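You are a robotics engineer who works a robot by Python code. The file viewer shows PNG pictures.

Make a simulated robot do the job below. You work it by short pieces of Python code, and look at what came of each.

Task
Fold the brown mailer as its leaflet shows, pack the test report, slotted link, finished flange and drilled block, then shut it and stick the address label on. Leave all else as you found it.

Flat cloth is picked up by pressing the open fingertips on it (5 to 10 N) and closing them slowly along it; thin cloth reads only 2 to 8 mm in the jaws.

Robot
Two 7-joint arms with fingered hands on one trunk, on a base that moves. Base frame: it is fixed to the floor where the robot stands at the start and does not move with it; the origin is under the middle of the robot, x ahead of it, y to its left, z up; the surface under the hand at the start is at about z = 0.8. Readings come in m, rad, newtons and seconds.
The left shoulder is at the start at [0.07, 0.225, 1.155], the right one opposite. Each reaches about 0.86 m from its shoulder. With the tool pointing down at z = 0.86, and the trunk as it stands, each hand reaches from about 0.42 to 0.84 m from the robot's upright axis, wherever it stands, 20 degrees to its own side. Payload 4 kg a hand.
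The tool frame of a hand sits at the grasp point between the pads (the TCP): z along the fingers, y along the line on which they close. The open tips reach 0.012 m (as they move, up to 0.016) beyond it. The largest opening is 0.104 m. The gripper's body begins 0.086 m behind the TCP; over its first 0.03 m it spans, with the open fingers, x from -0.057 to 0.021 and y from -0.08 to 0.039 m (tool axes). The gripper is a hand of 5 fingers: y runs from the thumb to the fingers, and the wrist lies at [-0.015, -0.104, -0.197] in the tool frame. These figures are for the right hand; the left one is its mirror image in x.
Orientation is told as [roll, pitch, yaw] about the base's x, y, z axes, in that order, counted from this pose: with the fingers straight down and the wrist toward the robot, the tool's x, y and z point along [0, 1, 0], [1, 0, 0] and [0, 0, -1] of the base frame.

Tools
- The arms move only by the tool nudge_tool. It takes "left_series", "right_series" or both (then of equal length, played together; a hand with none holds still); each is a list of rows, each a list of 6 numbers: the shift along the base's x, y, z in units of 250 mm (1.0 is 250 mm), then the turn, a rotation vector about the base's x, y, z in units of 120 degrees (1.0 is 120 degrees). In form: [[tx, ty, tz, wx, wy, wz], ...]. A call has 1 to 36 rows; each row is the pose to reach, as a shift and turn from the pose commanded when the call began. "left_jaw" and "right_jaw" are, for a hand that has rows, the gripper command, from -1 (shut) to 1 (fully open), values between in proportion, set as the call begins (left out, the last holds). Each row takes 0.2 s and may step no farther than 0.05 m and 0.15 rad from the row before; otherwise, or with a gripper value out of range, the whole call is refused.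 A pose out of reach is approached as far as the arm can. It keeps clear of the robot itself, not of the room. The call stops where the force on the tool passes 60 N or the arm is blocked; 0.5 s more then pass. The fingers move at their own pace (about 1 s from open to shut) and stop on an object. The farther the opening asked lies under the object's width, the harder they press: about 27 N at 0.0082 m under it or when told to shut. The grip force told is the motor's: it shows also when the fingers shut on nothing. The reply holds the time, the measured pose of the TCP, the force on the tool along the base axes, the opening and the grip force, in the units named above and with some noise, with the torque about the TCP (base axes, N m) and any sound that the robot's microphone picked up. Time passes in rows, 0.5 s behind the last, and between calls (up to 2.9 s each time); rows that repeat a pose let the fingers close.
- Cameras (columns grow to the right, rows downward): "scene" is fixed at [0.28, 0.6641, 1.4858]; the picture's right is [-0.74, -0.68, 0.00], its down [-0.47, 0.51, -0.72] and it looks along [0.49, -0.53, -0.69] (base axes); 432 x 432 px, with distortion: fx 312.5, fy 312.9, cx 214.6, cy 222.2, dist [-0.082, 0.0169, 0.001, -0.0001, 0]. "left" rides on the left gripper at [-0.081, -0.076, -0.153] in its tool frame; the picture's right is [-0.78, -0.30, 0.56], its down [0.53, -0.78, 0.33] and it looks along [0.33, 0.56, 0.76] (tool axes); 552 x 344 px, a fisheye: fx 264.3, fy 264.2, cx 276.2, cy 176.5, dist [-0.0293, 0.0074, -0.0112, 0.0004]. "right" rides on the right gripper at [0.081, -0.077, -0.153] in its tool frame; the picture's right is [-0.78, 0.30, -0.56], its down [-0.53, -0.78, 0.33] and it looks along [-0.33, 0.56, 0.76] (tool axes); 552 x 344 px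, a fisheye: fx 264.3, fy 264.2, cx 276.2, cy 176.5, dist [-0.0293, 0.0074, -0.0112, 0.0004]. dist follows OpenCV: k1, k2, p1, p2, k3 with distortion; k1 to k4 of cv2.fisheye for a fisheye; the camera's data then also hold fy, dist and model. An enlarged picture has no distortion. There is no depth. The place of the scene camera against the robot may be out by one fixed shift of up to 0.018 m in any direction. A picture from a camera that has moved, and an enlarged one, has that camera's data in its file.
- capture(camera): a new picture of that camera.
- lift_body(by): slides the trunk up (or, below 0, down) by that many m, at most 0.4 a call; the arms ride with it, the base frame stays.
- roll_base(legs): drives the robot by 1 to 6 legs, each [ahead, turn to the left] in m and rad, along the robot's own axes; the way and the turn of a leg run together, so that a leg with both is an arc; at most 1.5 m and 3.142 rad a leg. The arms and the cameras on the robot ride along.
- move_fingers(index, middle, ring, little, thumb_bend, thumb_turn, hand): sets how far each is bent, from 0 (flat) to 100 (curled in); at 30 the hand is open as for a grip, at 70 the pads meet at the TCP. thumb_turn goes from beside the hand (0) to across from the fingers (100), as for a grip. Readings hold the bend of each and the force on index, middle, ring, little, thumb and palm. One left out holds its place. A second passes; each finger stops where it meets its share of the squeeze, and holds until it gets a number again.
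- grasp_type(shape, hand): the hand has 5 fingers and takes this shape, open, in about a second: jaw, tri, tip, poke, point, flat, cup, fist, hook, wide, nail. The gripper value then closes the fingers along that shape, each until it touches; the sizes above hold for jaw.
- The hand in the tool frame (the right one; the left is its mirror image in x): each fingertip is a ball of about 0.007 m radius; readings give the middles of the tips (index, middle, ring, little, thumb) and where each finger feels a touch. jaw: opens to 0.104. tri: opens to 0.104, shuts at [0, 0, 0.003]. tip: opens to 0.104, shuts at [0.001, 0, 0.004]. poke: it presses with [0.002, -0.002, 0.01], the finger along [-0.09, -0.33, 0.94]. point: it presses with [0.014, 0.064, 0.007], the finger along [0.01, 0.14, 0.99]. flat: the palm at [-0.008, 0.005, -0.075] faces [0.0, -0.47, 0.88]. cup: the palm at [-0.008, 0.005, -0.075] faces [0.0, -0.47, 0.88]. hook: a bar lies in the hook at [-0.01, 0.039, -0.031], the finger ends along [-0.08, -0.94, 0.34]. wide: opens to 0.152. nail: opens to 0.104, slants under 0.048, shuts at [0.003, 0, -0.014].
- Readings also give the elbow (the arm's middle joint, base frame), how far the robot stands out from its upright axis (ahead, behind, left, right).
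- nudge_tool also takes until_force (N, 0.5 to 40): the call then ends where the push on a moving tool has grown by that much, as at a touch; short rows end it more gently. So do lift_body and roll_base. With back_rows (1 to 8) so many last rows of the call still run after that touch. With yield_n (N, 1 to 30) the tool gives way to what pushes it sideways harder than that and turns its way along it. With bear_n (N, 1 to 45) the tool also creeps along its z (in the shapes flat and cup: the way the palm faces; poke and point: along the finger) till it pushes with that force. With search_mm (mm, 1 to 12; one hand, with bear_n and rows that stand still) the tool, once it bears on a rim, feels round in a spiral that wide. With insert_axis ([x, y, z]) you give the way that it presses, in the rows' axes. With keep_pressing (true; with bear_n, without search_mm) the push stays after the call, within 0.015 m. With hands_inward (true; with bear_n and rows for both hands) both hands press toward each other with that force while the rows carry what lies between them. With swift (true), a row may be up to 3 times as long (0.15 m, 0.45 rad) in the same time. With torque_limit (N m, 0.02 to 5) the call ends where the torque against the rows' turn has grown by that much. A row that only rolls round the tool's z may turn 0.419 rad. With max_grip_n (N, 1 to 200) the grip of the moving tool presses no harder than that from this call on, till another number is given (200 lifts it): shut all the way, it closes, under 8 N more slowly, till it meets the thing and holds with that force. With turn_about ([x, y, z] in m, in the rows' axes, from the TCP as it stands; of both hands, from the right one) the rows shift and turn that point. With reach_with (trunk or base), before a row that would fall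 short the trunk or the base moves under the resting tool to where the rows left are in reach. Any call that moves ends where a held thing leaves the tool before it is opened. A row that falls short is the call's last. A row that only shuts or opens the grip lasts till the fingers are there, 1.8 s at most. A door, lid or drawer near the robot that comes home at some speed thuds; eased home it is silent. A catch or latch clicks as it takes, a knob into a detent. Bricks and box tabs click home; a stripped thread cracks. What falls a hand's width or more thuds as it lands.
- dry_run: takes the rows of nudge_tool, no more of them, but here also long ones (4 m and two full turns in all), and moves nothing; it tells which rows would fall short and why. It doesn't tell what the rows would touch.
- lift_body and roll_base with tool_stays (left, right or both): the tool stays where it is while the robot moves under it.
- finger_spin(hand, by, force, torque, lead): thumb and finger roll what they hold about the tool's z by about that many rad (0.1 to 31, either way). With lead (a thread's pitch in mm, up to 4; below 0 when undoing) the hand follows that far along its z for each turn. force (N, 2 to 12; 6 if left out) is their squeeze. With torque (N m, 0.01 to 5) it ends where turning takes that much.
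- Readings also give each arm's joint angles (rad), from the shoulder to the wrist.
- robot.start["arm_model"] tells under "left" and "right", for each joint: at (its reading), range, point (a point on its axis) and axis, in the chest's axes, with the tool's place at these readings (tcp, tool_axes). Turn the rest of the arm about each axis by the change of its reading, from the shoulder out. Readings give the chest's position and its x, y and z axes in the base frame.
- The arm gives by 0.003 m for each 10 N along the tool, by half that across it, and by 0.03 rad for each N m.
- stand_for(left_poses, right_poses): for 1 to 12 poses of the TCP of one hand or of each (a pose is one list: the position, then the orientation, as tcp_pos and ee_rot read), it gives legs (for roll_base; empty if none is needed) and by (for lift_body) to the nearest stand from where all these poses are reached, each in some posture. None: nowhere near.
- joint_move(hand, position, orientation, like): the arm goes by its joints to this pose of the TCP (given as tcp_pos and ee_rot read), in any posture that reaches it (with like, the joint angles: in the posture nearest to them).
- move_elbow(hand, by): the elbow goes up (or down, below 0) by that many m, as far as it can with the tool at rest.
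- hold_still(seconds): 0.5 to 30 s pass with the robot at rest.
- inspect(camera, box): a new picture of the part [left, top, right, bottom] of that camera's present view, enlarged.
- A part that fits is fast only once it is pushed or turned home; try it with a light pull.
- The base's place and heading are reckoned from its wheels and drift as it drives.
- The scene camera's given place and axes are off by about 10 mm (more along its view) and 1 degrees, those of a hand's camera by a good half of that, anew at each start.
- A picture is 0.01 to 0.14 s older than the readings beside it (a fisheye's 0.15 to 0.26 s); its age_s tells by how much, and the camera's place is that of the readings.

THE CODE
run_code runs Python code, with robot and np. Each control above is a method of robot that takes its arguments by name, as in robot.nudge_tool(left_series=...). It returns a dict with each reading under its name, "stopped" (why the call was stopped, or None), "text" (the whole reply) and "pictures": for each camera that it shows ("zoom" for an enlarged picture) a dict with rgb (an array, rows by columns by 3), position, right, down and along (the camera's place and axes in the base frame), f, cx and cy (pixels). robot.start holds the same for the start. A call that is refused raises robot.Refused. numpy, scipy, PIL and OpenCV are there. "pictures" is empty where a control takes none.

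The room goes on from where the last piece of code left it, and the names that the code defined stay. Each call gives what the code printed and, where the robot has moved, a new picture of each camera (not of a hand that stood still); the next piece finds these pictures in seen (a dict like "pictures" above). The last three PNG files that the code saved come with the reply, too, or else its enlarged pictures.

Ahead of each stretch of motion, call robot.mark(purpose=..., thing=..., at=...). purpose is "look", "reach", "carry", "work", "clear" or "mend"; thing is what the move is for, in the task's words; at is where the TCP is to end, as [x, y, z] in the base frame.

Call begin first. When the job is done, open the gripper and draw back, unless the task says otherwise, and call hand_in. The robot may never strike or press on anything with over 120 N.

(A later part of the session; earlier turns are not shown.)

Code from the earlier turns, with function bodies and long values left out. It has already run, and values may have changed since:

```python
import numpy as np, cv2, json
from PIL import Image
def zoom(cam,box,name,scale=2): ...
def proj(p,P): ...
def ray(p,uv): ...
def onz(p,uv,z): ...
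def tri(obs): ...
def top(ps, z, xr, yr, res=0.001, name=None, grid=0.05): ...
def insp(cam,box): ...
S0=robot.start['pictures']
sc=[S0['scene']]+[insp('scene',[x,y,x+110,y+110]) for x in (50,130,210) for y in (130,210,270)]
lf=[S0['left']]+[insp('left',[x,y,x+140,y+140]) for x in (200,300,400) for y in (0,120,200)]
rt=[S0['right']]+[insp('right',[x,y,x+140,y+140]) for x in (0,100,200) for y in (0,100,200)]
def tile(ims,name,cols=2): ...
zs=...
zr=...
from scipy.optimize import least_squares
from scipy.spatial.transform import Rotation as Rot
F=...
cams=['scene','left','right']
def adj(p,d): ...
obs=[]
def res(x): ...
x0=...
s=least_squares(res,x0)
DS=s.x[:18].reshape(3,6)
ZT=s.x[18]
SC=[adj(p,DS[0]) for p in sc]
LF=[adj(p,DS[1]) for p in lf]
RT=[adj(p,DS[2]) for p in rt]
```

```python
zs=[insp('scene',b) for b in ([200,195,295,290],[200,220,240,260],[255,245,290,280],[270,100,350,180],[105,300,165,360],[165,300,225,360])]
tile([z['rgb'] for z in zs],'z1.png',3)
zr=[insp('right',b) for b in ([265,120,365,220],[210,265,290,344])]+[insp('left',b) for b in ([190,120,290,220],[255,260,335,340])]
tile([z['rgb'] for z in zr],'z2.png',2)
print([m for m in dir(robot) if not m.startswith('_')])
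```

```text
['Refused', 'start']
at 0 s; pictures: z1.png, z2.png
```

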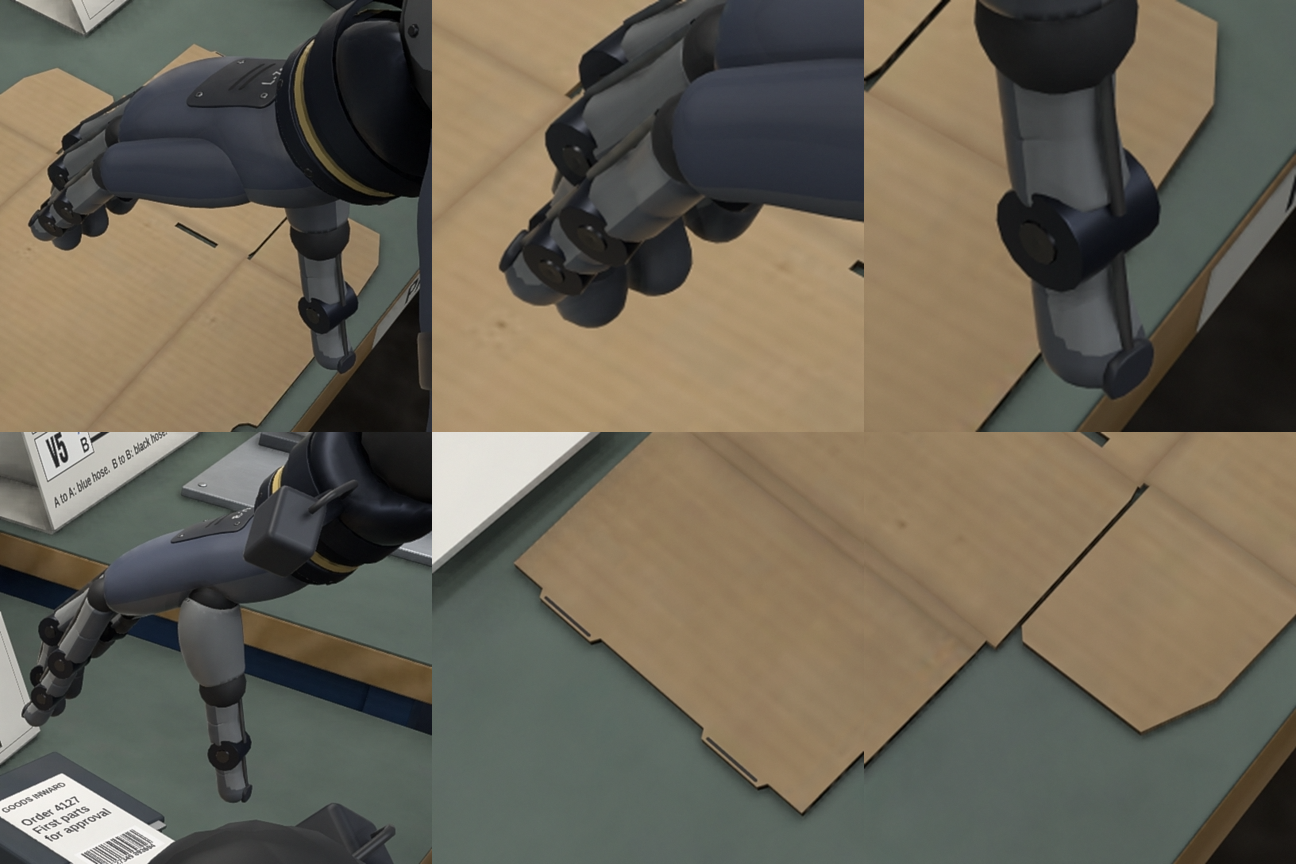

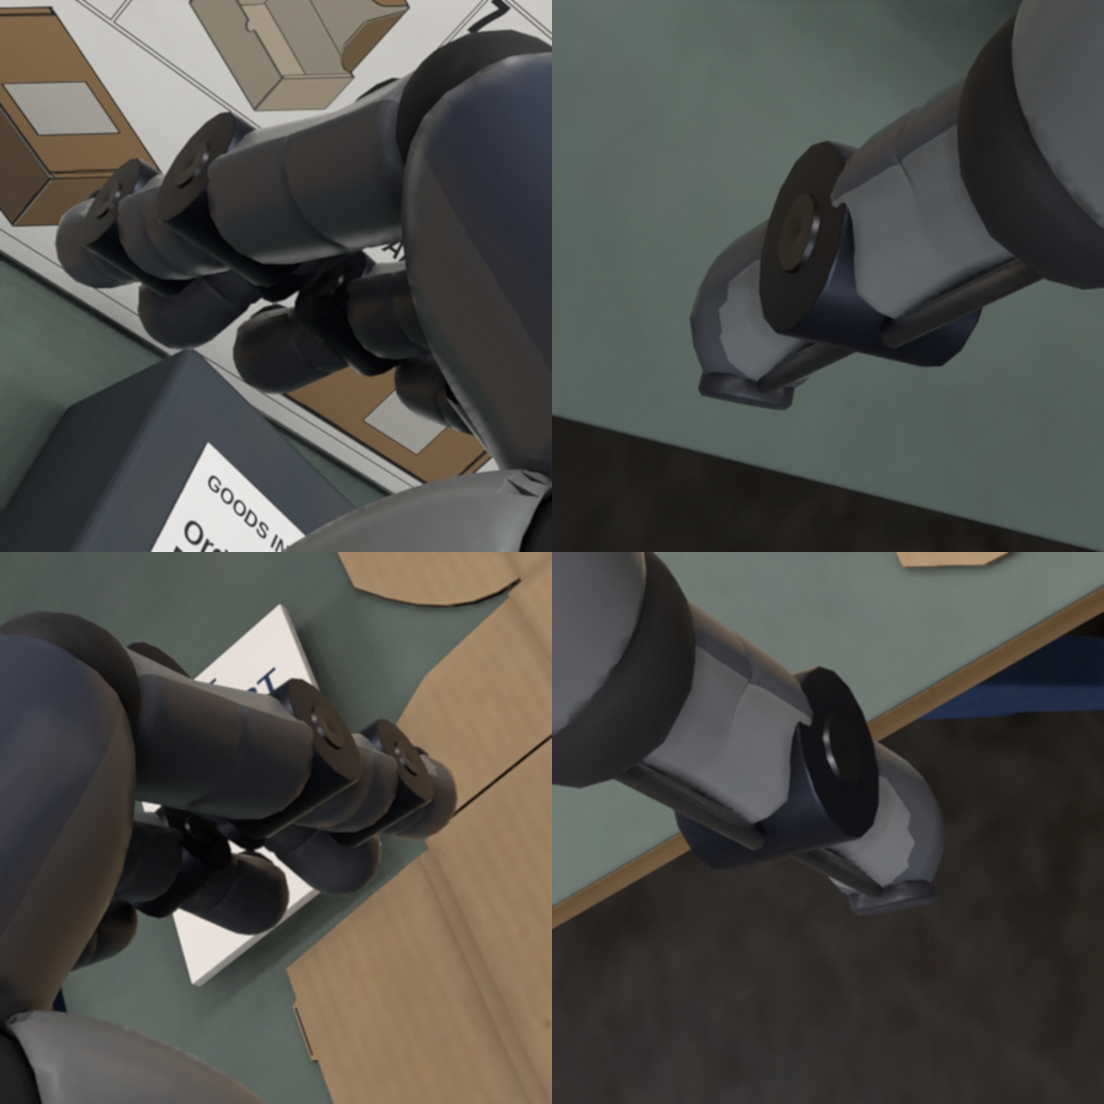

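```python
def zat(cam,base,P,w):
    uv=proj(base,P); b=[int(round(uv[0]-w/2)),int(round(uv[1]-w/2))]; 
    H,W=base['rgb'].shape[:2]
    b=[min(max(b[0],0),W-w),min(max(b[1],0),H-w)]
    return insp(cam,b+[b[0]+w,b[1]+w])
ims=[]
for P in ([0.567,0.519,.82],[0.708,0.529,.82],[0.51,0.43,.82],[0.78,0.447,.82],[0.89,0.443,.82],[0.50,0.356,.82]):
    ims.append(zat('scene',SC[0],P,24)['rgb'])
tile(ims,'z1.png',3)
ims=[]
for P in ([0.607,-0.026,.82],[0.747,-0.016,.82],[0.54,0.056,.82],[0.89,0.095,.82]):
    ims.append(zat('right',RT[0],P,36)['rgb'])
tile(ims,'z2.png',2)
def tp(k,c,r): # ray from fine top view pixel
    base={'s':SC,'l':LF,'r':RT}[k][0]
    return (base,proj(base,[1.05-r*.0005,0.62-c*.0005,ZT]))
print('report far right',tri([tp('s',309,340),tp('l',283,331),tp('r',260,340)]))
print('report near left',tri([tp('s',116,645),tp('l',85,640)]))
print('report near right',tri([tp('s',324,634),tp('r',277,642)]))
print('leaflet base corner',tri([tp('s',1150,100),tp('l',1150,99),tp('r',1151,101)]))
print('block bottom corner',tri([tp('s',982,31),tp('l',986,32),tp('r',987,34)]))
```

```text
report far right (array([0.86486798, 0.47004505, 0.83687219]), [array([0.1, 0. ]), array([-0.3,  0.1]), array([0.1, 0.1])])
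report near left (array([0.71661676, 0.56434202, 0.83658757]), [array([-0., -0.]), array([0., 0.])])
report near right (array([0.72111491, 0.46297428, 0.83683008]), [array([0.1, 0.2]), array([ 0.1, -0.3])])
leaflet base corner (array([1.00047129, 0.04468594, 0.81980691]), [array([-0.,  0.]), array([0.2, 0.1]), array([ 0. , -0.1])])
block bottom corner (array([1.03691898, 0.12686981, 0.81785906]), [array([ 0.1, -0. ]), array([-0.1,  0.2]), array([ 0.2, -0.1])])
at 0 s; pictures: z1.png, z2.png
```

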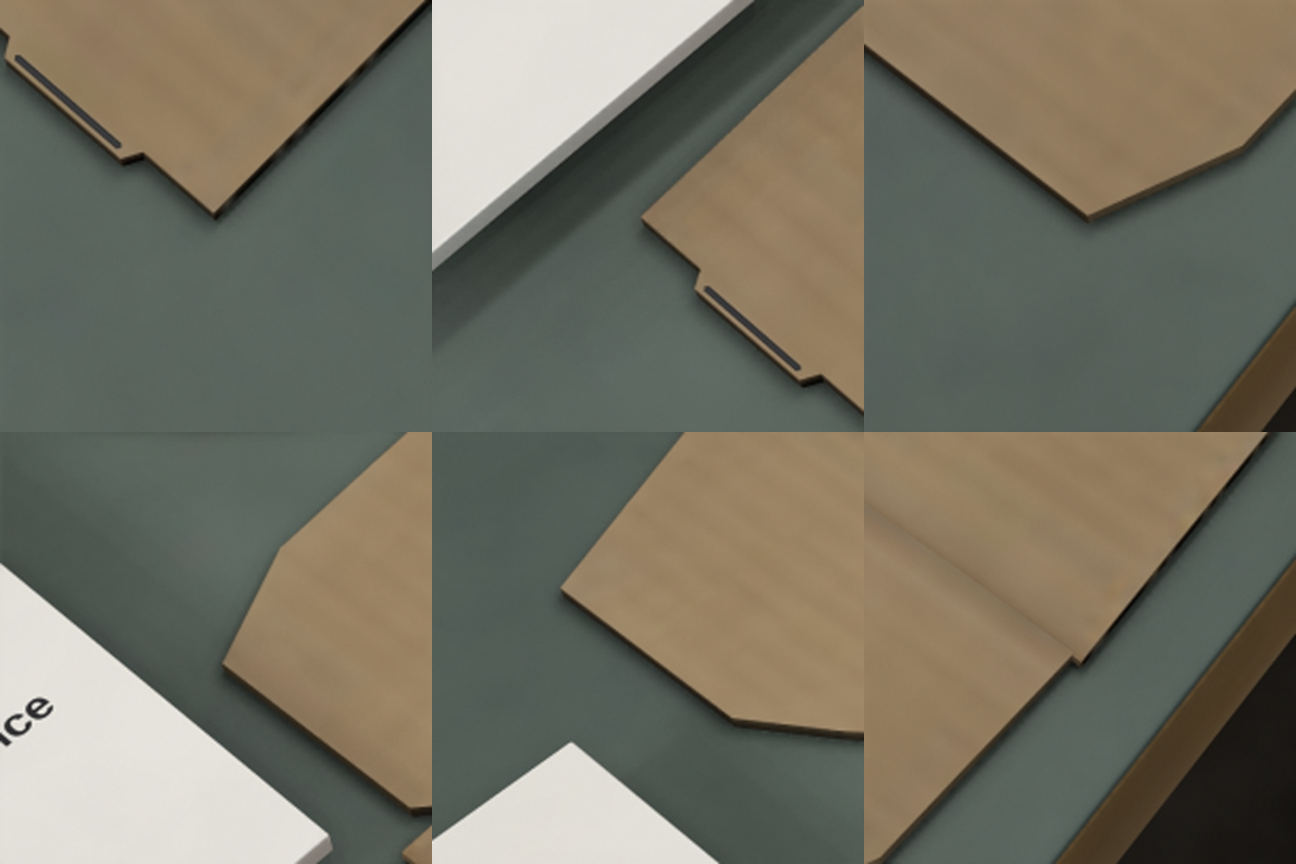

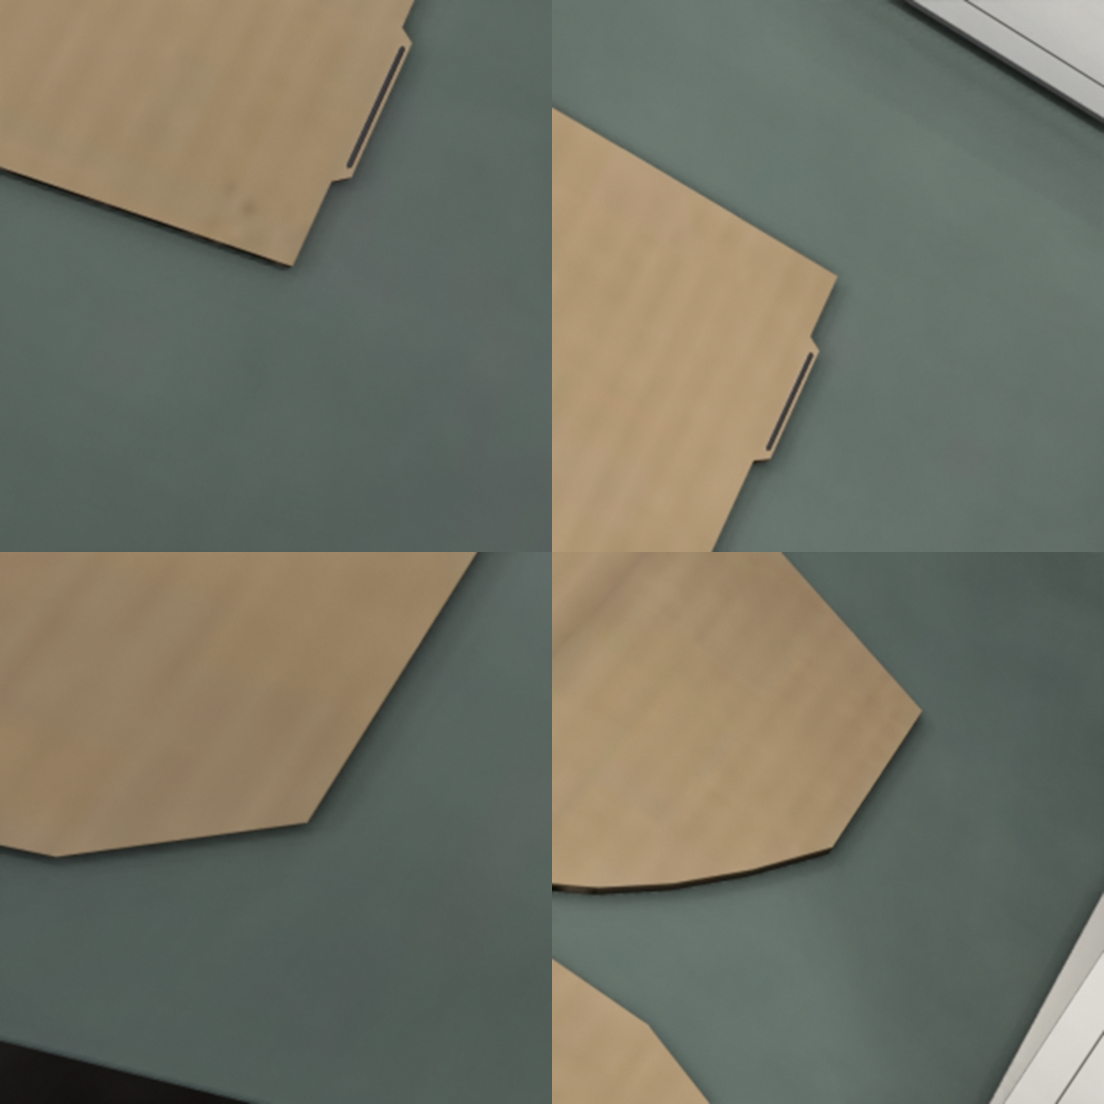

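```python
PF=dict(zip(F,s.x[19:].reshape(-1,2)))
c0=(PF['s_lf']+PF['s_ln']+PF['s_rn']+PF['s_rf'])/4
d=(PF['il_f']+PF['il_n']-PF['ir_f']-PF['ir_n']); a0=np.arctan2(-d[0],d[1])
print(c0,np.degrees(a0))
def tob(x,y): 
    d=np.array([x,y])-c0; return np.array([d[0]*np.cos(a0)+d[1]*np.sin(a0),-d[0]*np.sin(a0)+d[1]*np.cos(a0)])
def fp(c,r): return tob(1.05-r*.0005,0.62-c*.0005).round(4)
for n,(c,r) in dict(fw_top_r=(992,1069),fw_top_l=(529,1102),fw_crease_r=(981,921),fw_crease_l=(516,955),fear_r1=(1132,1025),fear_r2=(1086,1052),fear_r3=(1124,922),fear_r4=(1117,916),outer_rn=(1137,910),outer_rf=(1114,603),spine2_n=(1146,902),inner_rn=(1293,886),inner_rf=(1273,604),tab=(1296,852),side_crease_f=(968,612),side_crease_n=(989,920),bw_crease_r=(959,615),bw_top_r=(947,467),bw_top_l=(485,499),bear1=(1092,490),bear2=(1042,470),bear3=(1099,593),lid_r=(910,171),lid_l=(479,203),df0=(933,464),df1=(1054,327),df2=(1046,221),df3=(912,183),tuck_r=(900,170),tuck_top=(850,37),tuck_l=(488,202),slot1=(954,657),slot2=(958,719),edge1=(702,1122),edge2=(1399,1072),edge3=(0,1173)).items(): print(n,fp(c,r))
# other things
zs=[insp('scene',b) for b in ([55,215,100,260],[130,160,175,205],[158,138,203,183],[250,150,310,210],[175,80,285,205])]
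ZS=[adj(z,DS[0]) for z in zs]
zt=ZT-0.0018
print('link bottom',[onz(ZS[2],uv,zt).round(4) for uv in [(106,236),(173,270),(334,183)]])
for h in (0.008,0.010,0.012): print('link top',h,[onz(ZS[2],uv,zt+h).round(4) for uv in [(105,215),(173,251),(335,166),(267,131)]])
print('block bottom',[onz(ZS[1],uv,zt).round(4) for uv in [(87,236),(248,280),(292,234)]])
for h in (0.022,0.025,0.028): print('block top',h,[onz(ZS[1],uv,zt+h).round(4) for uv in [(80,193),(243,235),(287,189),(127,147)]])
ZR=[adj(insp('right',b),DS[2]) for b in ([240,175,340,275],[200,0,450,220])]
print('label far left',tri([(ZS[3],(124,141)),(ZR[0],(343,135))]))
print('label near left',tri([(ZS[3],(289,247)),(ZR[0],(191,429))]))
print('stand bottom near left',onz(ZR[0],(70,326),zt))
print('leaflet top left',tri([(ZS[4],(56,147)),(ZR[1],(209,106))]))
print('leaflet top right',tri([(ZS[4],(298,25)),(ZR[1],(451,370))]))
print('leaflet bottom left',tri([(ZS[4],(178,421)),(ZR[1],(38,369))]))
```

```text
[0.65755343 0.25119348] 4.196943091641323
fw_top_r [-0.151  -0.1165]
fw_top_l [-0.1505  0.1156]
fw_crease_r [-0.0768 -0.1164]
fw_crease_l [-0.0767  0.1167]
fear_r1 [-0.1342 -0.1879]
fear_r2 [-0.1459 -0.164 ]
fear_r3 [-0.0825 -0.1877]
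fear_r4 [-0.0793 -0.1844]
outer_rn [-0.077  -0.1946]
outer_rf [ 0.0769 -0.1943]
spine2_n [-0.0733 -0.1994]
inner_rn [-0.0707 -0.2732]
inner_rf [ 0.0706 -0.2736]
tab [-0.0539 -0.276 ]
side_crease_f [ 0.0778 -0.1212]
side_crease_n [-0.0766 -0.1204]
bw_crease_r [ 0.0766 -0.1166]
bw_top_r [ 0.1509 -0.116 ]
bw_top_l [0.1518 0.1155]
bear1 [ 0.1341 -0.1875]
bear2 [ 0.1459 -0.1633]
bear3 [ 0.0825 -0.1872]
lid_r [ 0.2998 -0.1084]
lid_l [0.2996 0.1077]
df0 [ 0.1529 -0.1092]
df1 [ 0.2168 -0.1745]
df2 [ 0.2699 -0.1744]
df3 [ 0.2938 -0.109 ]
tuck_r [ 0.3007 -0.1035]
tuck_top [ 0.3688 -0.0834]
tuck_l [0.2998 0.1031]
slot1 [ 0.0559 -0.1126]
slot2 [ 0.0248 -0.1123]
edge1 [-0.1668  0.0301]
edge2 [-0.1674 -0.3193]
edge3 [-0.1665  0.382 ]
link bottom [array([ 1.1345, -0.0236,  0.8184]), array([ 1.0942, -0.025 ,  0.8184]), array([ 1.0938, -0.1197,  0.8184])]
link top 0.008 [array([ 1.1371, -0.0263,  0.8264]), array([ 1.0952, -0.0268,  0.8264]), array([ 1.0937, -0.1207,  0.8264]), array([ 1.1367, -0.1212,  0.8264])]
link top 0.01 [array([ 1.1345, -0.0243,  0.8284]), array([ 1.0928, -0.0248,  0.8284]), array([ 1.0913, -0.1184,  0.8284]), array([ 1.1341, -0.1189,  0.8284])]
link top 0.012 [array([ 1.1319, -0.0222,  0.8304]), array([ 1.0904, -0.0227,  0.8304]), array([ 1.0889, -0.1161,  0.8304]), array([ 1.1315, -0.1166,  0.8304])]
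block bottom [array([1.1032, 0.1517, 0.8184]), array([1.0355, 0.1277, 0.8184]), array([1.0459, 0.0969, 0.8184])]
block top 0.022 [array([1.1006, 0.1527, 0.8404]), array([1.0339, 0.128 , 0.8404]), array([1.0446, 0.0973, 0.8404]), array([1.112 , 0.1211, 0.8404])]
block top 0.025 [array([1.0969, 0.155 , 0.8434]), array([1.0305, 0.1305, 0.8434]), array([1.0411, 0.0999, 0.8434]), array([1.1082, 0.1236, 0.8434])]
block top 0.028 [array([1.0931, 0.1573, 0.8464]), array([1.027 , 0.1329, 0.8464]), array([1.0376, 0.1025, 0.8464]), array([1.1044, 0.126 , 0.8464])]
label far left (array([ 0.75755304, -0.15931755,  0.88915691]), [array([0.1, 0.2]), array([ 0.1, -0.1])])
label near left (array([ 0.64899476, -0.13831381,  0.88905776]), [array([0. , 0.1]), array([ 0. , -0.1])])
stand bottom near left [ 0.68515799 -0.12541648  0.8184276 ]
leaflet top left (array([0.96050762, 0.0412133 , 1.07172195]), [array([-0. , -0.5]), array([-0.5,  0.4])])
leaflet top right (array([ 0.98462385, -0.3598859 ,  1.07318725]), [array([ 0.4, -0.7]), array([-1.,  0.])])
leaflet bottom left (array([0.81622908, 0.02915058, 0.82099479]), [array([0.2, 0.3]), array([ 0.1, -0.2])])
at 0 s; pictures: 068_zoom.png, 069_zoom.png, 070_zoom.png
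```

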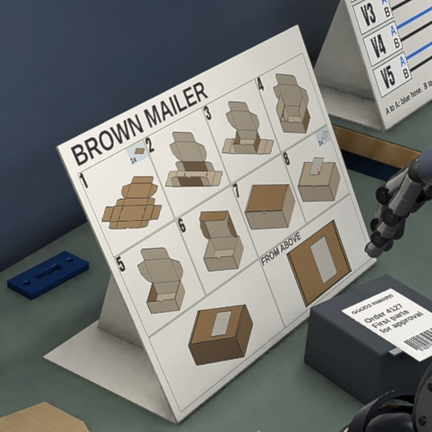

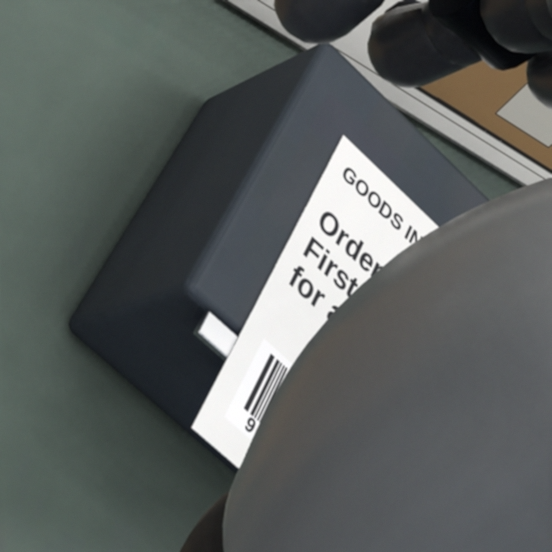

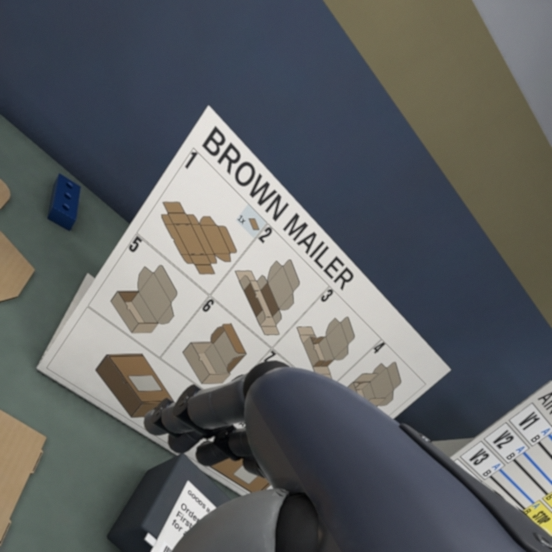

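```python
R0=np.array([[0,1,0],[1,0,0],[0,0,-1.]])
def Rrpy(r): return Rot.from_euler('xyz',r).as_matrix()@R0
def rpy(R): return Rot.from_matrix(R@R0.T).as_euler('xyz')
st=robot.start
def totool(st,h,P):
    q=Rrpy(st[h+'_ee_rot']).T@(np.asarray(P)-np.array(st[h+'_tcp_pos'])); return q
A=adj(insp('scene',[270,100,350,180]),DS[0]); B=adj(insp('right',[265,120,365,220]),DS[2]); C=adj(insp('right',[210,265,290,344]),DS[2])
for n,o in dict(pip=[(A,(57,235)),(B,(195,167))],dip=[(A,(35,263)),(B,(107,203))],tip=[(A,(35,281)),(B,(92,243))],tip_t=[(A,(231,357)),(C,(195,328))],ip=[(A,(220,326)),(C,(245,232))],nail_t=[(A,(248,360)),(C,(195,392))]).items():
    X,e=tri(o); print(n,totool(st,'right',X).round(4),e)
z1=insp('scene',[272,125,308,161]); z2=insp('scene',[300,145,326,171])
tile([z1['rgb'],z2['rgb']],'z1.png',2)
print(st['right_fingertips'])
```

```text
pip [ 0.024   0.032  -0.0403] [array([-0.1, -0.2]), array([-0.9,  1. ])]
dip [ 0.0225  0.0415 -0.0182] [array([1.8, 3. ]), array([  8. , -10.7])]
tip [ 0.0171  0.0436 -0.0055] [array([0.8, 1.3]), array([ 3.1, -4.4])]
tip_t [ 0.0132 -0.0706 -0.0067] [array([2.4, 0. ]), array([ -1.3, -12.5])]
ip [ 0.02   -0.0633 -0.0244] [array([1.2, 0.1]), array([-0.4, -6.9])]
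nail_t [ 0.0097 -0.0767 -0.006 ] [array([-0.3,  0.1]), array([0.3, 1.8])]
[[0.0058, 0.0579, 0.0031], [-0.0107, 0.0591, 0.0037], [-0.028, 0.0593, 0.0], [-0.0427, 0.0578, -0.0194], [-0.0002, -0.0589, 0.0023]]
at 0 s; pictures: z1.png
```

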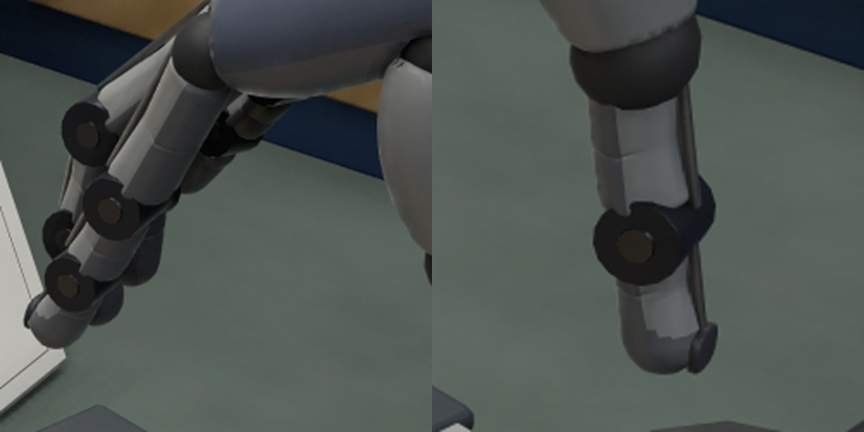

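```python
def tips(st,h): return np.array(st[h+'_tcp_pos'])+np.array(st[h+'_fingertips'])@Rrpy(st[h+'_ee_rot']).T
def drawtips(p,T,r=0.007):
    im=p['rgb'].copy()
    for k,P in enumerate(T):
        uv=proj(p,P); e=proj(p,P+r*p['right']); 
        cv2.circle(im,tuple(int(round(x)) for x in uv),int(np.linalg.norm(e-uv)),(255,255,0),1); cv2.putText(im,str(k),tuple(int(x) for x in uv),0,0.4,(0,255,0),1)
    return im
ZA=[insp('scene',b) for b in ([270,122,310,162],[297,142,327,172],[200,220,240,260],[255,247,290,282])]
tile([drawtips(adj(z,DS[0]),tips(st,h)) for z,h in zip(ZA,['right','right','left','left'])],'z1.png',2)
ZB=[insp('right',b) for b in ([265,120,365,220],[210,265,289,344])]+[insp('left',b) for b in ([190,120,290,220],[255,260,335,340])]
tile([drawtips(adj(z,DS[j]),tips(st,h)) for z,h,j in zip(ZB,['right','right','left','left'],[2,2,1,1])],'z2.png',2)
```

```text
at 0 s; pictures: z1.png, z2.png
```

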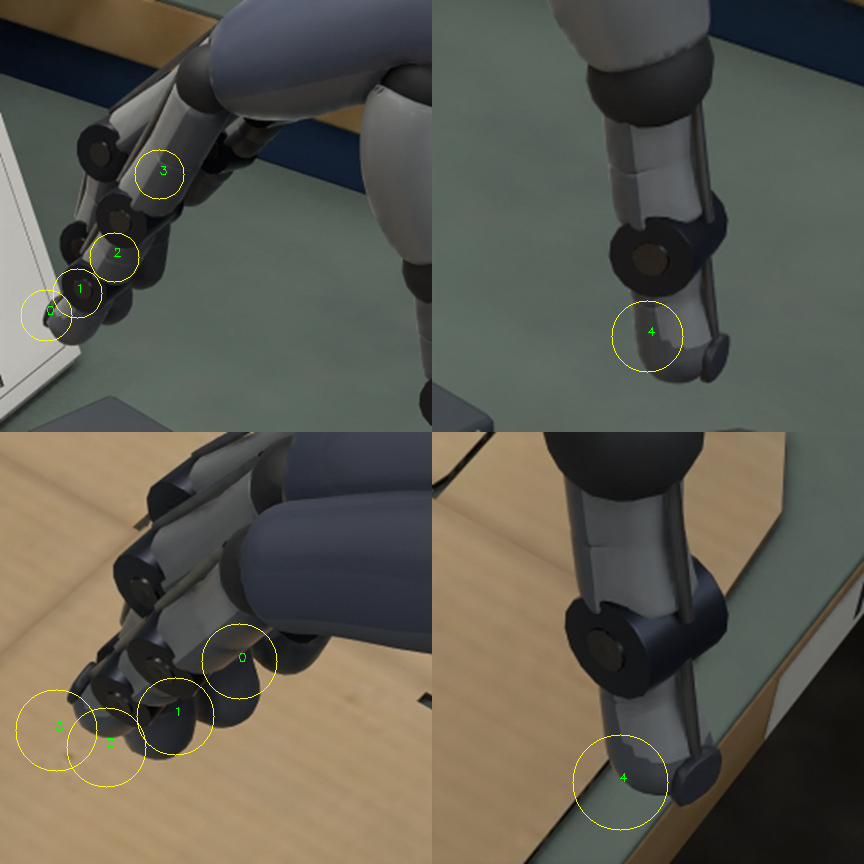

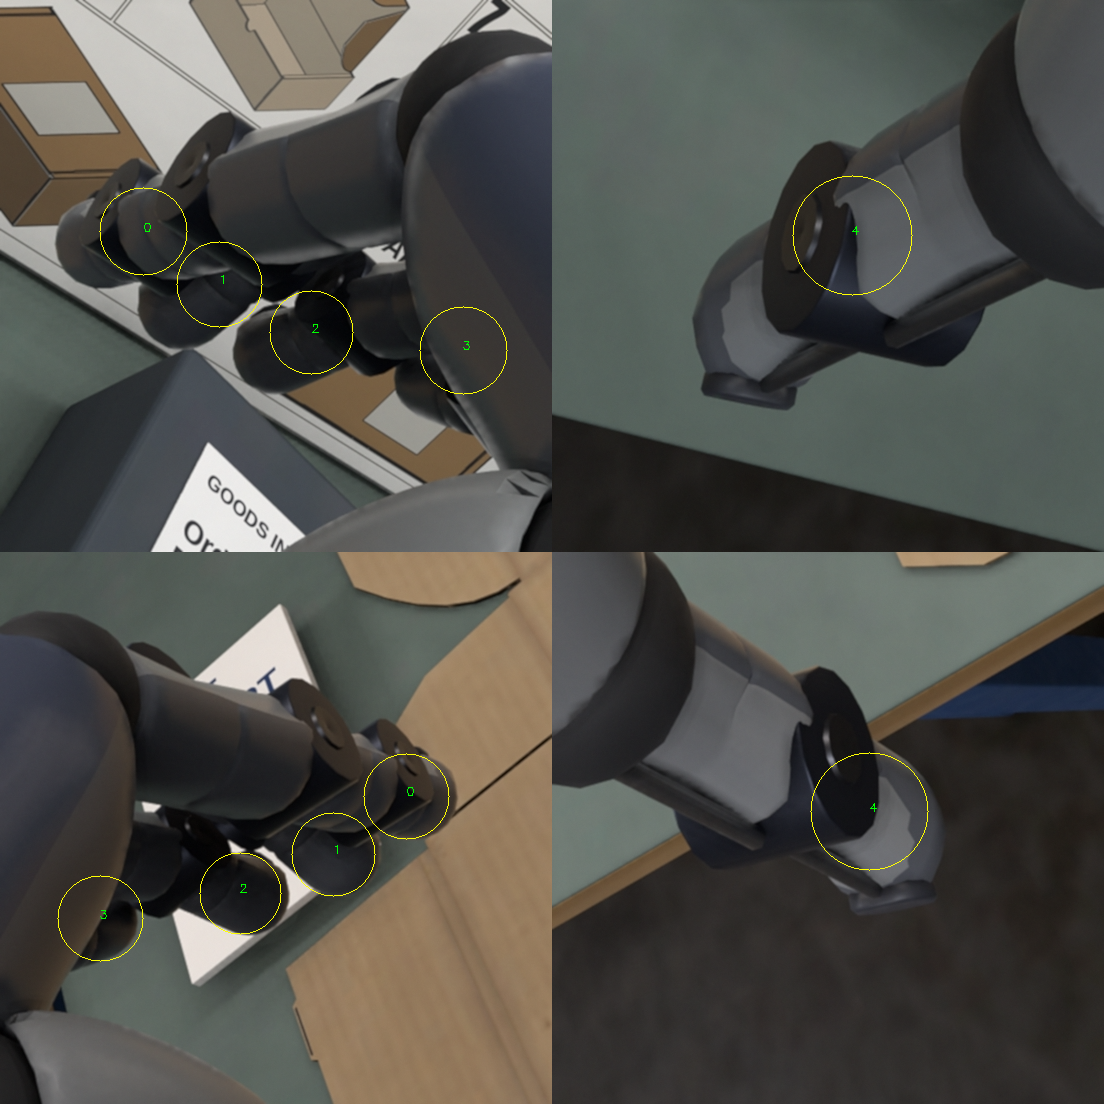

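```python
tobs=[(0,ZA[0],'right',0,(75,321)),(0,ZA[0],'right',1,(108,299)),(0,ZA[0],'right',2,(141,263)),(0,ZA[1],'right',4,(242,348)),
(0,ZA[2],'left',3,(107,273)),(0,ZA[2],'left',2,(158,289)),(0,ZA[2],'left',1,(222,259)),(0,ZA[2],'left',0,(287,205)),(0,ZA[3],'left',4,(227,320)),
(2,ZB[0],'right',0,(100,243)),(2,ZB[0],'right',1,(181,304)),(2,ZB[0],'right',2,(277,350)),(2,ZB[1],'right',4,(200,326)),
(1,ZB[2],'left',0,(414,243)),(1,ZB[2],'left',1,(339,301)),(1,ZB[2],'left',2,(245,340)),(1,ZB[3],'left',4,(333,283))]
TT={h:tips(st,h) for h in ('left','right')}
def res2(x,show=False):
    r=[res(x)]
    ds=x[:18].reshape(3,6)
    for j,z,h,k,uv in tobs:
        q=adj(z,ds[j]); P=TT[h][k]; d=ray(q,uv); e=P-q['position']; e=e-d*(e@d)
        if show: print(j,h,k,(e*1000).round(1))
        r.append(e/0.001)
    return np.concatenate(r)
s2=least_squares(res2,s.x)
print(s2.cost,s2.x[:18].reshape(3,6).round(4),s2.x[18]); res2(s2.x,True)
print(np.sqrt(np.diag(np.linalg.inv(s2.jac.T@s2.jac)))[18:23])
DS_old=DS.copy(); ZT_old=ZT
DS=s2.x[:18].reshape(3,6); ZT=s2.x[18]
PF2=dict(zip(F,s2.x[19:].reshape(-1,2)))
c1=(PF2['s_lf']+PF2['s_ln']+PF2['s_rn']+PF2['s_rf'])/4
d=(PF2['il_f']+PF2['il_n']-PF2['ir_f']-PF2['ir_n']); a1=np.arctan2(-d[0],d[1])
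d0=(PF['il_f']+PF['il_n']-PF['ir_f']-PF['ir_n'])
print(c1,np.degrees(a1),np.linalg.norm(d)/np.linalg.norm(d0))
```

```text
22.044526291204775 [[-0.0101  0.0113  0.0216 -0.0153 -0.0019 -0.0014]
 [ 0.0038  0.0008  0.0019 -0.0043  0.0018  0.0015]
 [ 0.0096 -0.0067 -0.0065 -0.0066 -0.004   0.0104]] 0.8029318744167645
0 right 0 [-0.2 -0.1 -0. ]
0 right 1 [ 0.5  0.4 -0.1]
0 right 2 [-0.3 -0.  -0.2]
0 right 4 [-0.  -0.6  1. ]
0 left 3 [-0.3 -0.3  0. ]
0 left 2 [ 0.   0.2 -0.1]
0 left 1 [-0.4  0.  -0.2]
0 left 0 [-0.1  0.5 -0.4]
0 left 4 [ 0.5 -0.4  0.5]
2 right 0 [-0.6 -0.2 -0.4]
2 right 1 [ 0.1  0.3 -0.1]
2 right 2 [-0.5 -0.2 -0.3]
2 right 4 [ 2.  -0.8  0.5]
1 left 0 [-0.2  0.2 -0.1]
1 left 1 [-0.2  0.1 -0.1]
1 left 2 [-0.2  0.3  0. ]
1 left 4 [0.7 0.3 0.2]
[0.00194121 0.00173725 0.00117154 0.00141434 0.00107234]
[0.67014897 0.25241346] 4.558787405724378 1.0394889959659104
at 0 s; pictures: none, as the robot has not moved
```

```python
K=1.0395
CAL={}
for j,h in ((1,'left'),(2,'right')):
    p=S0[h]; Rc=np.stack([p['right'],p['down'],p['along']],1)
    CAL[h]=(Rc.T@DS[j][:3],Rc.T@DS[j][3:])
def fix(p,cam):
    if cam=='scene': return adj(p,DS[0])
    Rc=np.stack([p['right'],p['down'],p['along']],1)
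    return adj(p,np.concatenate([Rc@CAL[cam][0],Rc@CAL[cam][1]]))
def look(cam,box): return fix(insp(cam,box),cam)
def cap(cam): return fix(robot.capture(camera=cam)['pictures'][cam],cam)
SCo,LFo,RTo=SC,LF,RT
SC=[fix(p,'scene') for p in sc]; LF=[fix(p,'left') for p in lf]; RT=[fix(p,'right') for p in rt]
def tp(k,c,r):
    old={'s':SCo,'l':LFo,'r':RTo}[k][0]; new={'s':SC,'l':LF,'r':RT}[k][0]
    return (new,proj(old,[1.05-r*.0005,0.62-c*.0005,ZT_old]))
print('report far right',tri([tp('s',309,340),tp('l',283,331),tp('r',260,340)]))
print('report near left',tri([tp('s',116,645),tp('l',85,640)]))
print('report near right',tri([tp('s',324,634),tp('r',277,642)]))
print('block bottom corner',tri([tp('s',982,31),tp('l',986,32),tp('r',987,34)]))
print('leaflet foot',tri([tp('s',1150,100),tp('l',1150,99),tp('r',1151,101)]))
ZS=[fix(z,'scene') for z in zs]; zt=ZT-0.0017
print('link top',[onz(ZS[2],uv,zt+0.01).round(4) for uv in [(105,215),(173,251),(335,166),(267,131)]])
print('block top',[onz(ZS[1],uv,zt+0.021).round(4) for uv in [(80,193),(243,235),(287,189),(127,147)]])
print('flange top',[onz(ZS[0],uv,zt+0.015).round(4) for uv in [(203,193),(113,212),(293,175)]])
print('wall foot',onz(ZS[1],(0,191),zt),onz(ZS[1],(330,0),zt),onz(ZS[0],(0,101),zt))
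ZR=[look('right',b) for b in ([240,175,340,275],[200,0,450,220])]
print('label far left',tri([(ZS[3],(124,141)),(ZR[0],(343,135))]))
print('label near left',tri([(ZS[3],(289,247)),(ZR[0],(191,429))]))
print('stand bottom near left',onz(ZR[0],(70,326),zt))
print('leaflet top left',tri([(ZS[4],(56,147)),(ZR[1],(209,106))]))
print('leaflet top right',tri([(ZS[4],(298,25)),(ZR[1],(451,370))]))
print('leaflet bottom left',tri([(ZS[4],(178,421)),(ZR[1],(38,369))]))
A=look('scene',[272,125,308,161]); A2=look('scene',[300,145,326,171]);B=look('right',[265,120,365,220]); C=look('right',[210,265,289,344])
for n,o in dict(pip=[(A,(110,211)),(B,(195,167))],dip=[(A,(69,286)),(B,(107,203))],tip=[(A,(52,322)),(B,(100,243))],tip_t=[(A2,(218,343)),(C,(200,326))],ip=[(A2,(204,245)),(C,(247,232))],nail_t=[(A2,(272,349)),(C,(197,392))]).items():
    X,e=tri(o); print(n,totool(st,'right',X).round(4),e)
# arm model
AM=st['arm_model']
def fk(h,q):
    m=AM[h]; R=np.eye(3); t=np.zeros(3); pts=[]; axs=[]
    for i in range(7):
        a=np.array(m['axis'][i]); a=a/np.linalg.norm(a); p=np.array(m['point'][i])
        pts.append(R@p+t); axs.append(R@a)
        Ri=Rot.from_rotvec(a*(q[i]-m['at'][i])).as_matrix()
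        t=t+R@(p-Ri@p); R=R@Ri
    return R@np.array(m['tcp'])+t, R@np.array(m['tool_axes']).T, np.array(pts), np.array(axs)
for h in ('left','right'):
    p,R,pts,ax=fk(h,AM[h]['at']); print(h,np.linalg.norm(pts[3]-pts[1]),np.linalg.norm(pts[5]-pts[3]),R.T@(pts[5]-p),R.T@ax[6])
```

```text
report far right (array([0.88400956, 0.48092878, 0.82007417]), [array([ 0.1, -0. ]), array([-0.3,  0.1]), array([0.1, 0.2])])
report near left (array([0.72952284, 0.57797168, 0.81958061]), [array([-0., -0.]), array([0., 0.])])
report near right (array([0.73473225, 0.47280007, 0.82031783]), [array([0.1, 0.1]), array([ 0.1, -0.2])])
block bottom corner (array([1.0647427 , 0.12535653, 0.80049685]), [array([ 0.1, -0. ]), array([-0.1,  0.3]), array([ 0.3, -0.2])])
leaflet foot (array([1.02730587, 0.03979364, 0.80271953]), [array([ 0., -0.]), array([0.2, 0.2]), array([ 0.1, -0.2])])
link top [array([ 1.1675, -0.0313,  0.8112]), array([ 1.1242, -0.0321,  0.8112]), array([ 1.1234, -0.1295,  0.8112]), array([ 1.1678, -0.1297,  0.8112])]
block top [array([1.1329, 0.1515, 0.8222]), array([1.0637, 0.1253, 0.8222]), array([1.075 , 0.0934, 0.8222]), array([1.1449, 0.1187, 0.8222])]
flange top [array([1.0465, 0.4631, 0.8162]), array([1.0603, 0.4882, 0.8162]), array([1.0321, 0.4378, 0.8162])]
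wall foot [1.18432156 0.15693582 0.80123187] [ 1.19784908 -0.03239328  0.80123187] [1.15849975 0.48386358 0.80123187]
label far left (array([ 0.77630985, -0.17324403,  0.87521451]), [array([0.1, 0.2]), array([ 0.1, -0.2])])
label near left (array([ 0.66374448, -0.15249988,  0.87485882]), [array([-0.1,  0.1]), array([0. , 0.2])])
stand bottom near left [ 0.70121639 -0.13890797  0.80123187]
leaflet top left (array([0.98684449, 0.03577339, 1.06384545]), [array([-0. , -0.4]), array([-0.5,  0.4])])
leaflet top right (array([ 1.01481122, -0.38138551,  1.06527825]), [array([ 0.2, -0.3]), array([-0.5,  0. ])])
leaflet bottom left (array([0.83626988, 0.02250438, 0.80386101]), [array([0.2, 0.3]), array([ 0.2, -0.3])])
pip [ 0.0153  0.0443 -0.0356] [array([-0.7, -1.2]), array([-2.1,  2.4])]
dip [ 0.0138  0.0526 -0.0119] [array([-0.4, -0.4]), array([-0.7,  1. ])]
tip [0.005  0.0605 0.0049] [array([0.1, 0.3]), array([ 0.1, -0.2])]
tip_t [ 0.0011 -0.0593  0.0038] [array([10.1, -0. ]), array([ -1.9, -18.9])]
ip [ 0.0097 -0.0534 -0.0186] [array([-0.7,  0.2]), array([0.1, 1.3])]
nail_t [-0.0021 -0.0665  0.0035] [array([-0.3,  0.2]), array([0.1, 0.5])]
left 0.3306755055942306 0.3106668150929546 [ 0.01498889 -0.10441377 -0.19722416] [ 5.91309340e-05 -6.01790745e-01 -7.98654895e-01]
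right 0.33062009920753455 0.31064458791358335 [-0.0149442  -0.10440938 -0.19724642] [-1.85592301e-05  6.01854373e-01  7.98606091e-01]
at 0 s; pictures: 087_zoom.png, 088_zoom.png, 089_zoom.png
```

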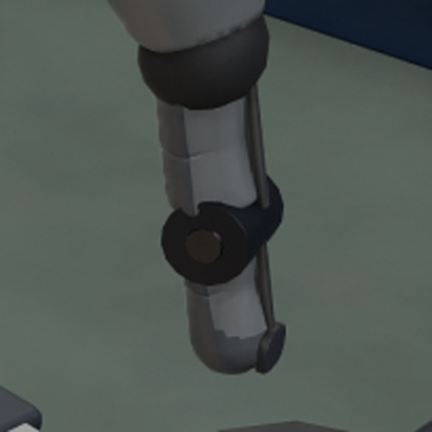

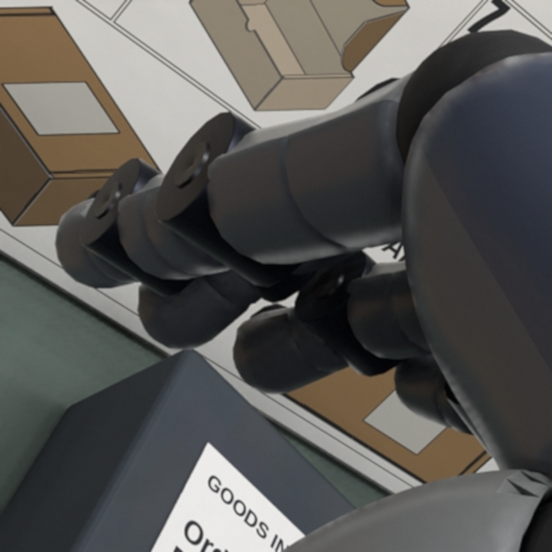

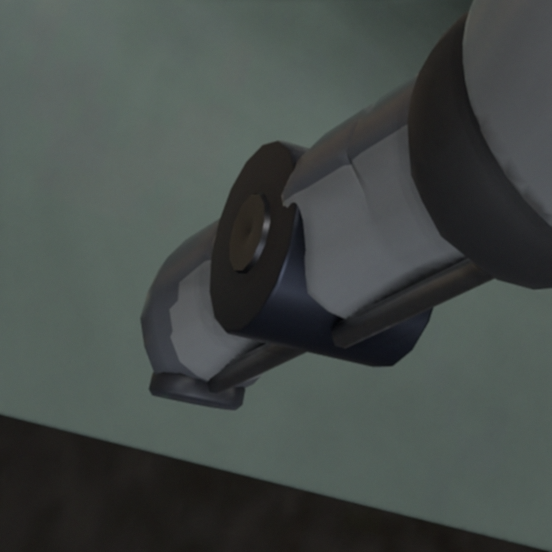

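```python
LOG=[]
def upd(r):
    global st
    st={**st,**{k:v for k,v in r.items() if k!='pictures'}}; LOG.append({k:v for k,v in r.items() if k!='pictures'}); return r
def pose(h): return np.array(st[h+'_tcp_pos']),Rrpy(st[h+'_ee_rot'])
def show(hs=('left','right')):
    print('t',st['time'],'stopped',st['stopped'])
    for h in hs: print(h,st[h+'_tcp_pos'],np.degrees(st[h+'_ee_rot']).round(1),'F',st[h+'_ft_force'],'T',st[h+'_ft_torque'],'ff',st[h+'_finger forces'],'op',st[h+'_opening'],'q',st[h+'_joint angles'])
D=0.48; PULL=0.132
ub=np.array([np.cos(a1),np.sin(a1)])
tgt=c1-ub*(PULL+D); print(tgt)
x,y,hd=st['robot x, y, heading']
dv=tgt-[x,y]; th=np.arctan2(dv[1],dv[0])
legs=[[0,float(th-hd)],[float(np.linalg.norm(dv)),0],[0,float(a1-th)]]; print(legs)
robot.mark(purpose='reach',thing='brown mailer',at=[0.655,0.235,0.812])
r=upd(robot.roll_base(legs=legs)); print(r['text'])
```

```text
[0.06008515 0.20377052]
[[0, 1.2818679349819102], [0.21120652618322328, 0], [0, -1.1993020848535694]]
time: 7.8
left_tcp_pos: [0.5261, 0.5662, 1.0588]
left_ee_rot: [-0.001, -0.001, 0.043]
left_ft_force: [0.2, 0.4, -0.3]
left_ft_torque: [0.01, -0.02, -0.01]
left_opening: 0.1036
left_gripper_force: 0.0
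left_shape: jaw
left_bend: [30.0, 30.0, 30.0, 30.0, 30.0, 97.0]
left_finger forces: [0.0, 0.0, 0.2, 0.1, 0.0, 0.0]
left_fingertips: [[-0.0058, 0.0583, 0.0028], [0.0111, 0.0586, 0.0041], [0.0279, 0.0597, -0.0006], [0.0428, 0.0574, -0.0185], [0.0, -0.0591, 0.0022]]
left_joint angles: [0.82, 1.096, -0.269, 2.108, 1.129, -1.747, 0.604]
left_elbow: [0.2349, 0.7266, 1.0634]
right_tcp_pos: [0.6687, 0.1906, 1.0535]
right_ee_rot: [0.0, 0.003, 0.042]
right_ft_force: [-0.1, -0.3, -0.2]
right_ft_torque: [-0.03, 0.01, 0.01]
right_opening: 0.1035
right_gripper_force: 0.0
right_shape: jaw
right_bend: [30.0, 30.0, 30.0, 30.0, 30.0, 97.0]
right_finger forces: [0.0, 0.1, 0.1, 0.0, 0.0, 0.0]
right_fingertips: [[0.0058, 0.0579, 0.0031], [-0.0107, 0.0591, 0.0037], [-0.028, 0.0593, 0.0], [-0.0427, 0.0578, -0.0194], [-0.0002, -0.0589, 0.0023]]
right_joint angles: [1.658, 0.384, -1.393, 1.587, -2.084, 1.534, -1.976]
right_elbow: [0.4553, -0.1096, 1.1871]
trunk travel left (down, up): [-0.65, 0.29]
robot x, y, heading: [0.0563, 0.2031, 0.045]
stands out: [0.685, 0.27, 0.597, 0.399]
chest position: [0.0583, 0.2034, 1.1539]
chest axes: [[0.9991, 0.0426, -0.0001], [-0.0426, 0.9991, -0.0005], [0.0001, 0.0005, 1.0]]
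at 8 s; pictures: scene, right, left
```

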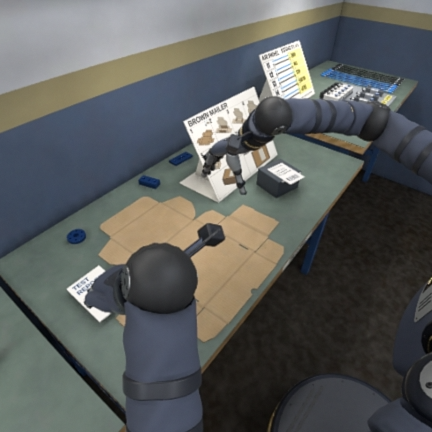

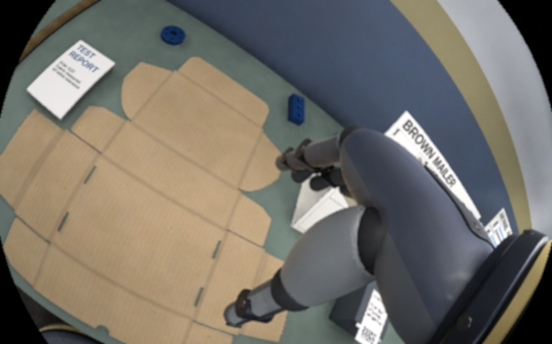

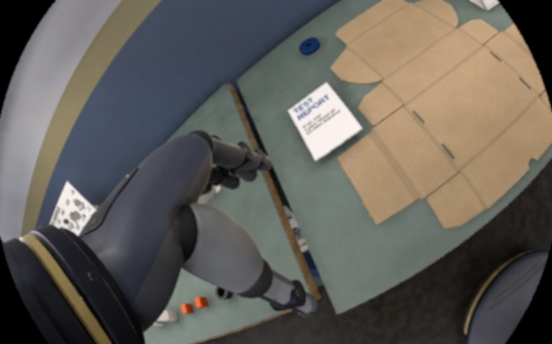

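```python
HU,HV,HW=0.080,0.1253,0.0772
def hinge(p,ax,deg):
    T=np.eye(4); R=Rot.from_rotvec(np.array(ax,float)*np.radians(deg)).as_matrix(); T[:3,:3]=R; T[:3,3]=np.array(p)-R@np.array(p); return T
def mir(P): return [(a,-b) for a,b in P]
def symm(P): return P+mir(P)[::-1]
def panels(A):
    g=lambda k:A.get(k,0); out={}
    I=np.eye(4)
    out['base']=(I,symm([(-HU,HV),(HU,HV)]))
    Tf=hinge([-HU,0,0],[0,1,0],g('f')); Tb=hinge([HU,0,0],[0,-1,0],g('b'))
    out['f']=(Tf,[(-HU,.121),(-.157,.121),(-.157,.0105),(-.147,0),(-.157,-.0105),(-.157,-.121),(-HU,-.121)]); out['b']=(Tb,symm([(HU,.121),(.157,.121)]))
    Tl=Tb@hinge([.157,0,0],[0,-1,0],g('lid')); out['lid']=(Tl,symm([(.157,.1125),(.3115,.1125)]))
    out['tuck']=(Tl@hinge([.3115,0,0],[0,-1,0],g('tuck')),symm([(.3115,.1075),(.365,.1075),(.378,.101),(.3835,.088)]))
    for n,sg in (('L',1),('R',-1)):
        m=(lambda P:P) if sg>0 else mir
        ear=[(.0825,.121),(.0825,.192),(.0858,.195),(.1395,.195),(.1517,.170),(.156,.121)]
        out['be'+n]=(Tb@hinge([0,sg*.121,0],[sg,0,0],g('be'+n)),m(ear))
        out['fe'+n]=(Tf@hinge([0,sg*.121,0],[sg,0,0],g('fe'+n)),m([(-a,b) for a,b in ear]))
        To=hinge([0,sg*HV,0],[sg,0,0],g('o'+n)); out['o'+n]=(To,m([(-HU,HV),(-HU,.202),(HU,.202),(HU,HV)]))
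        Ts=To@hinge([0,sg*.202,0],[sg,0,0],g('i'+n)/2); out['s'+n]=(Ts,m([(-.0765,.202),(-.0765,.209),(.0765,.209),(.0765,.202)]))
        Ti=Ts@hinge([0,sg*.209,0],[sg,0,0],g('i'+n)/2); out['i'+n]=(Ti,m([(-.0765,.209),(-.0735,.2842),(.0735,.2842),(.0765,.209)]))
        out['d'+n]=(Tl@hinge([0,sg*.1125,0],[sg,0,0],g('d'+n)),m([(.159,.1125),(.166,.135),(.19,.162),(.2254,.1813),(.2806,.1813),(.3054,.1125)]))
        for k,uu in (('n',-.042),('f',.042)): out['slot'+n+k]=(I,m([(uu-.016,.115),(uu-.016,.119),(uu+.016,.119),(uu+.016,.115)]))
    return {k:(np.array([[a,b,0,1] for a,b in P])@T.T)[:,:3] for k,(T,P) in out.items()}
BOX=dict(c=np.array([c1[0],c1[1],ZT]),a=a1)
def Rz(a): return Rot.from_euler('z',a).as_matrix()
def W(p,box=None):
    box=box or BOX; return np.asarray(p,float)@Rz(box['a']).T+box['c']
def Bx(P,box=None):
    box=box or BOX; return (np.asarray(P,float)-box['c'])@Rz(box['a'])
def overlay(p,A,box=None,scale=1,only=None,col=(0,255,255)):
    im=cv2.resize(p['rgb'],None,fx=scale,fy=scale,interpolation=cv2.INTER_CUBIC)
    for k,P in panels(A).items():
        if only and k not in only: continue
        P=W(P,box); Q=np.concatenate([np.linspace(P[i],P[(i+1)%len(P)],12) for i in range(len(P))])
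        if ((Q-p['position'])@p['along']).min()<0.005 and p.get('model')!='fisheye': continue
        uv=(proj(p,Q)+0.5)*scale-0.5
        cv2.polylines(im,[np.round(np.clip(uv,-5000,5000)*16).astype(np.int32)],False,col,1,cv2.LINE_AA,4)
    return im
def save(im,n): Image.fromarray(im).save(n)
pr=cap('right'); pl=cap('left')
save(overlay(pr,{},scale=2.5),'z1.png'); save(overlay(pl,{},scale=2.5),'z2.png')
```

```text
at 8 s; pictures: z1.png, z2.png
```

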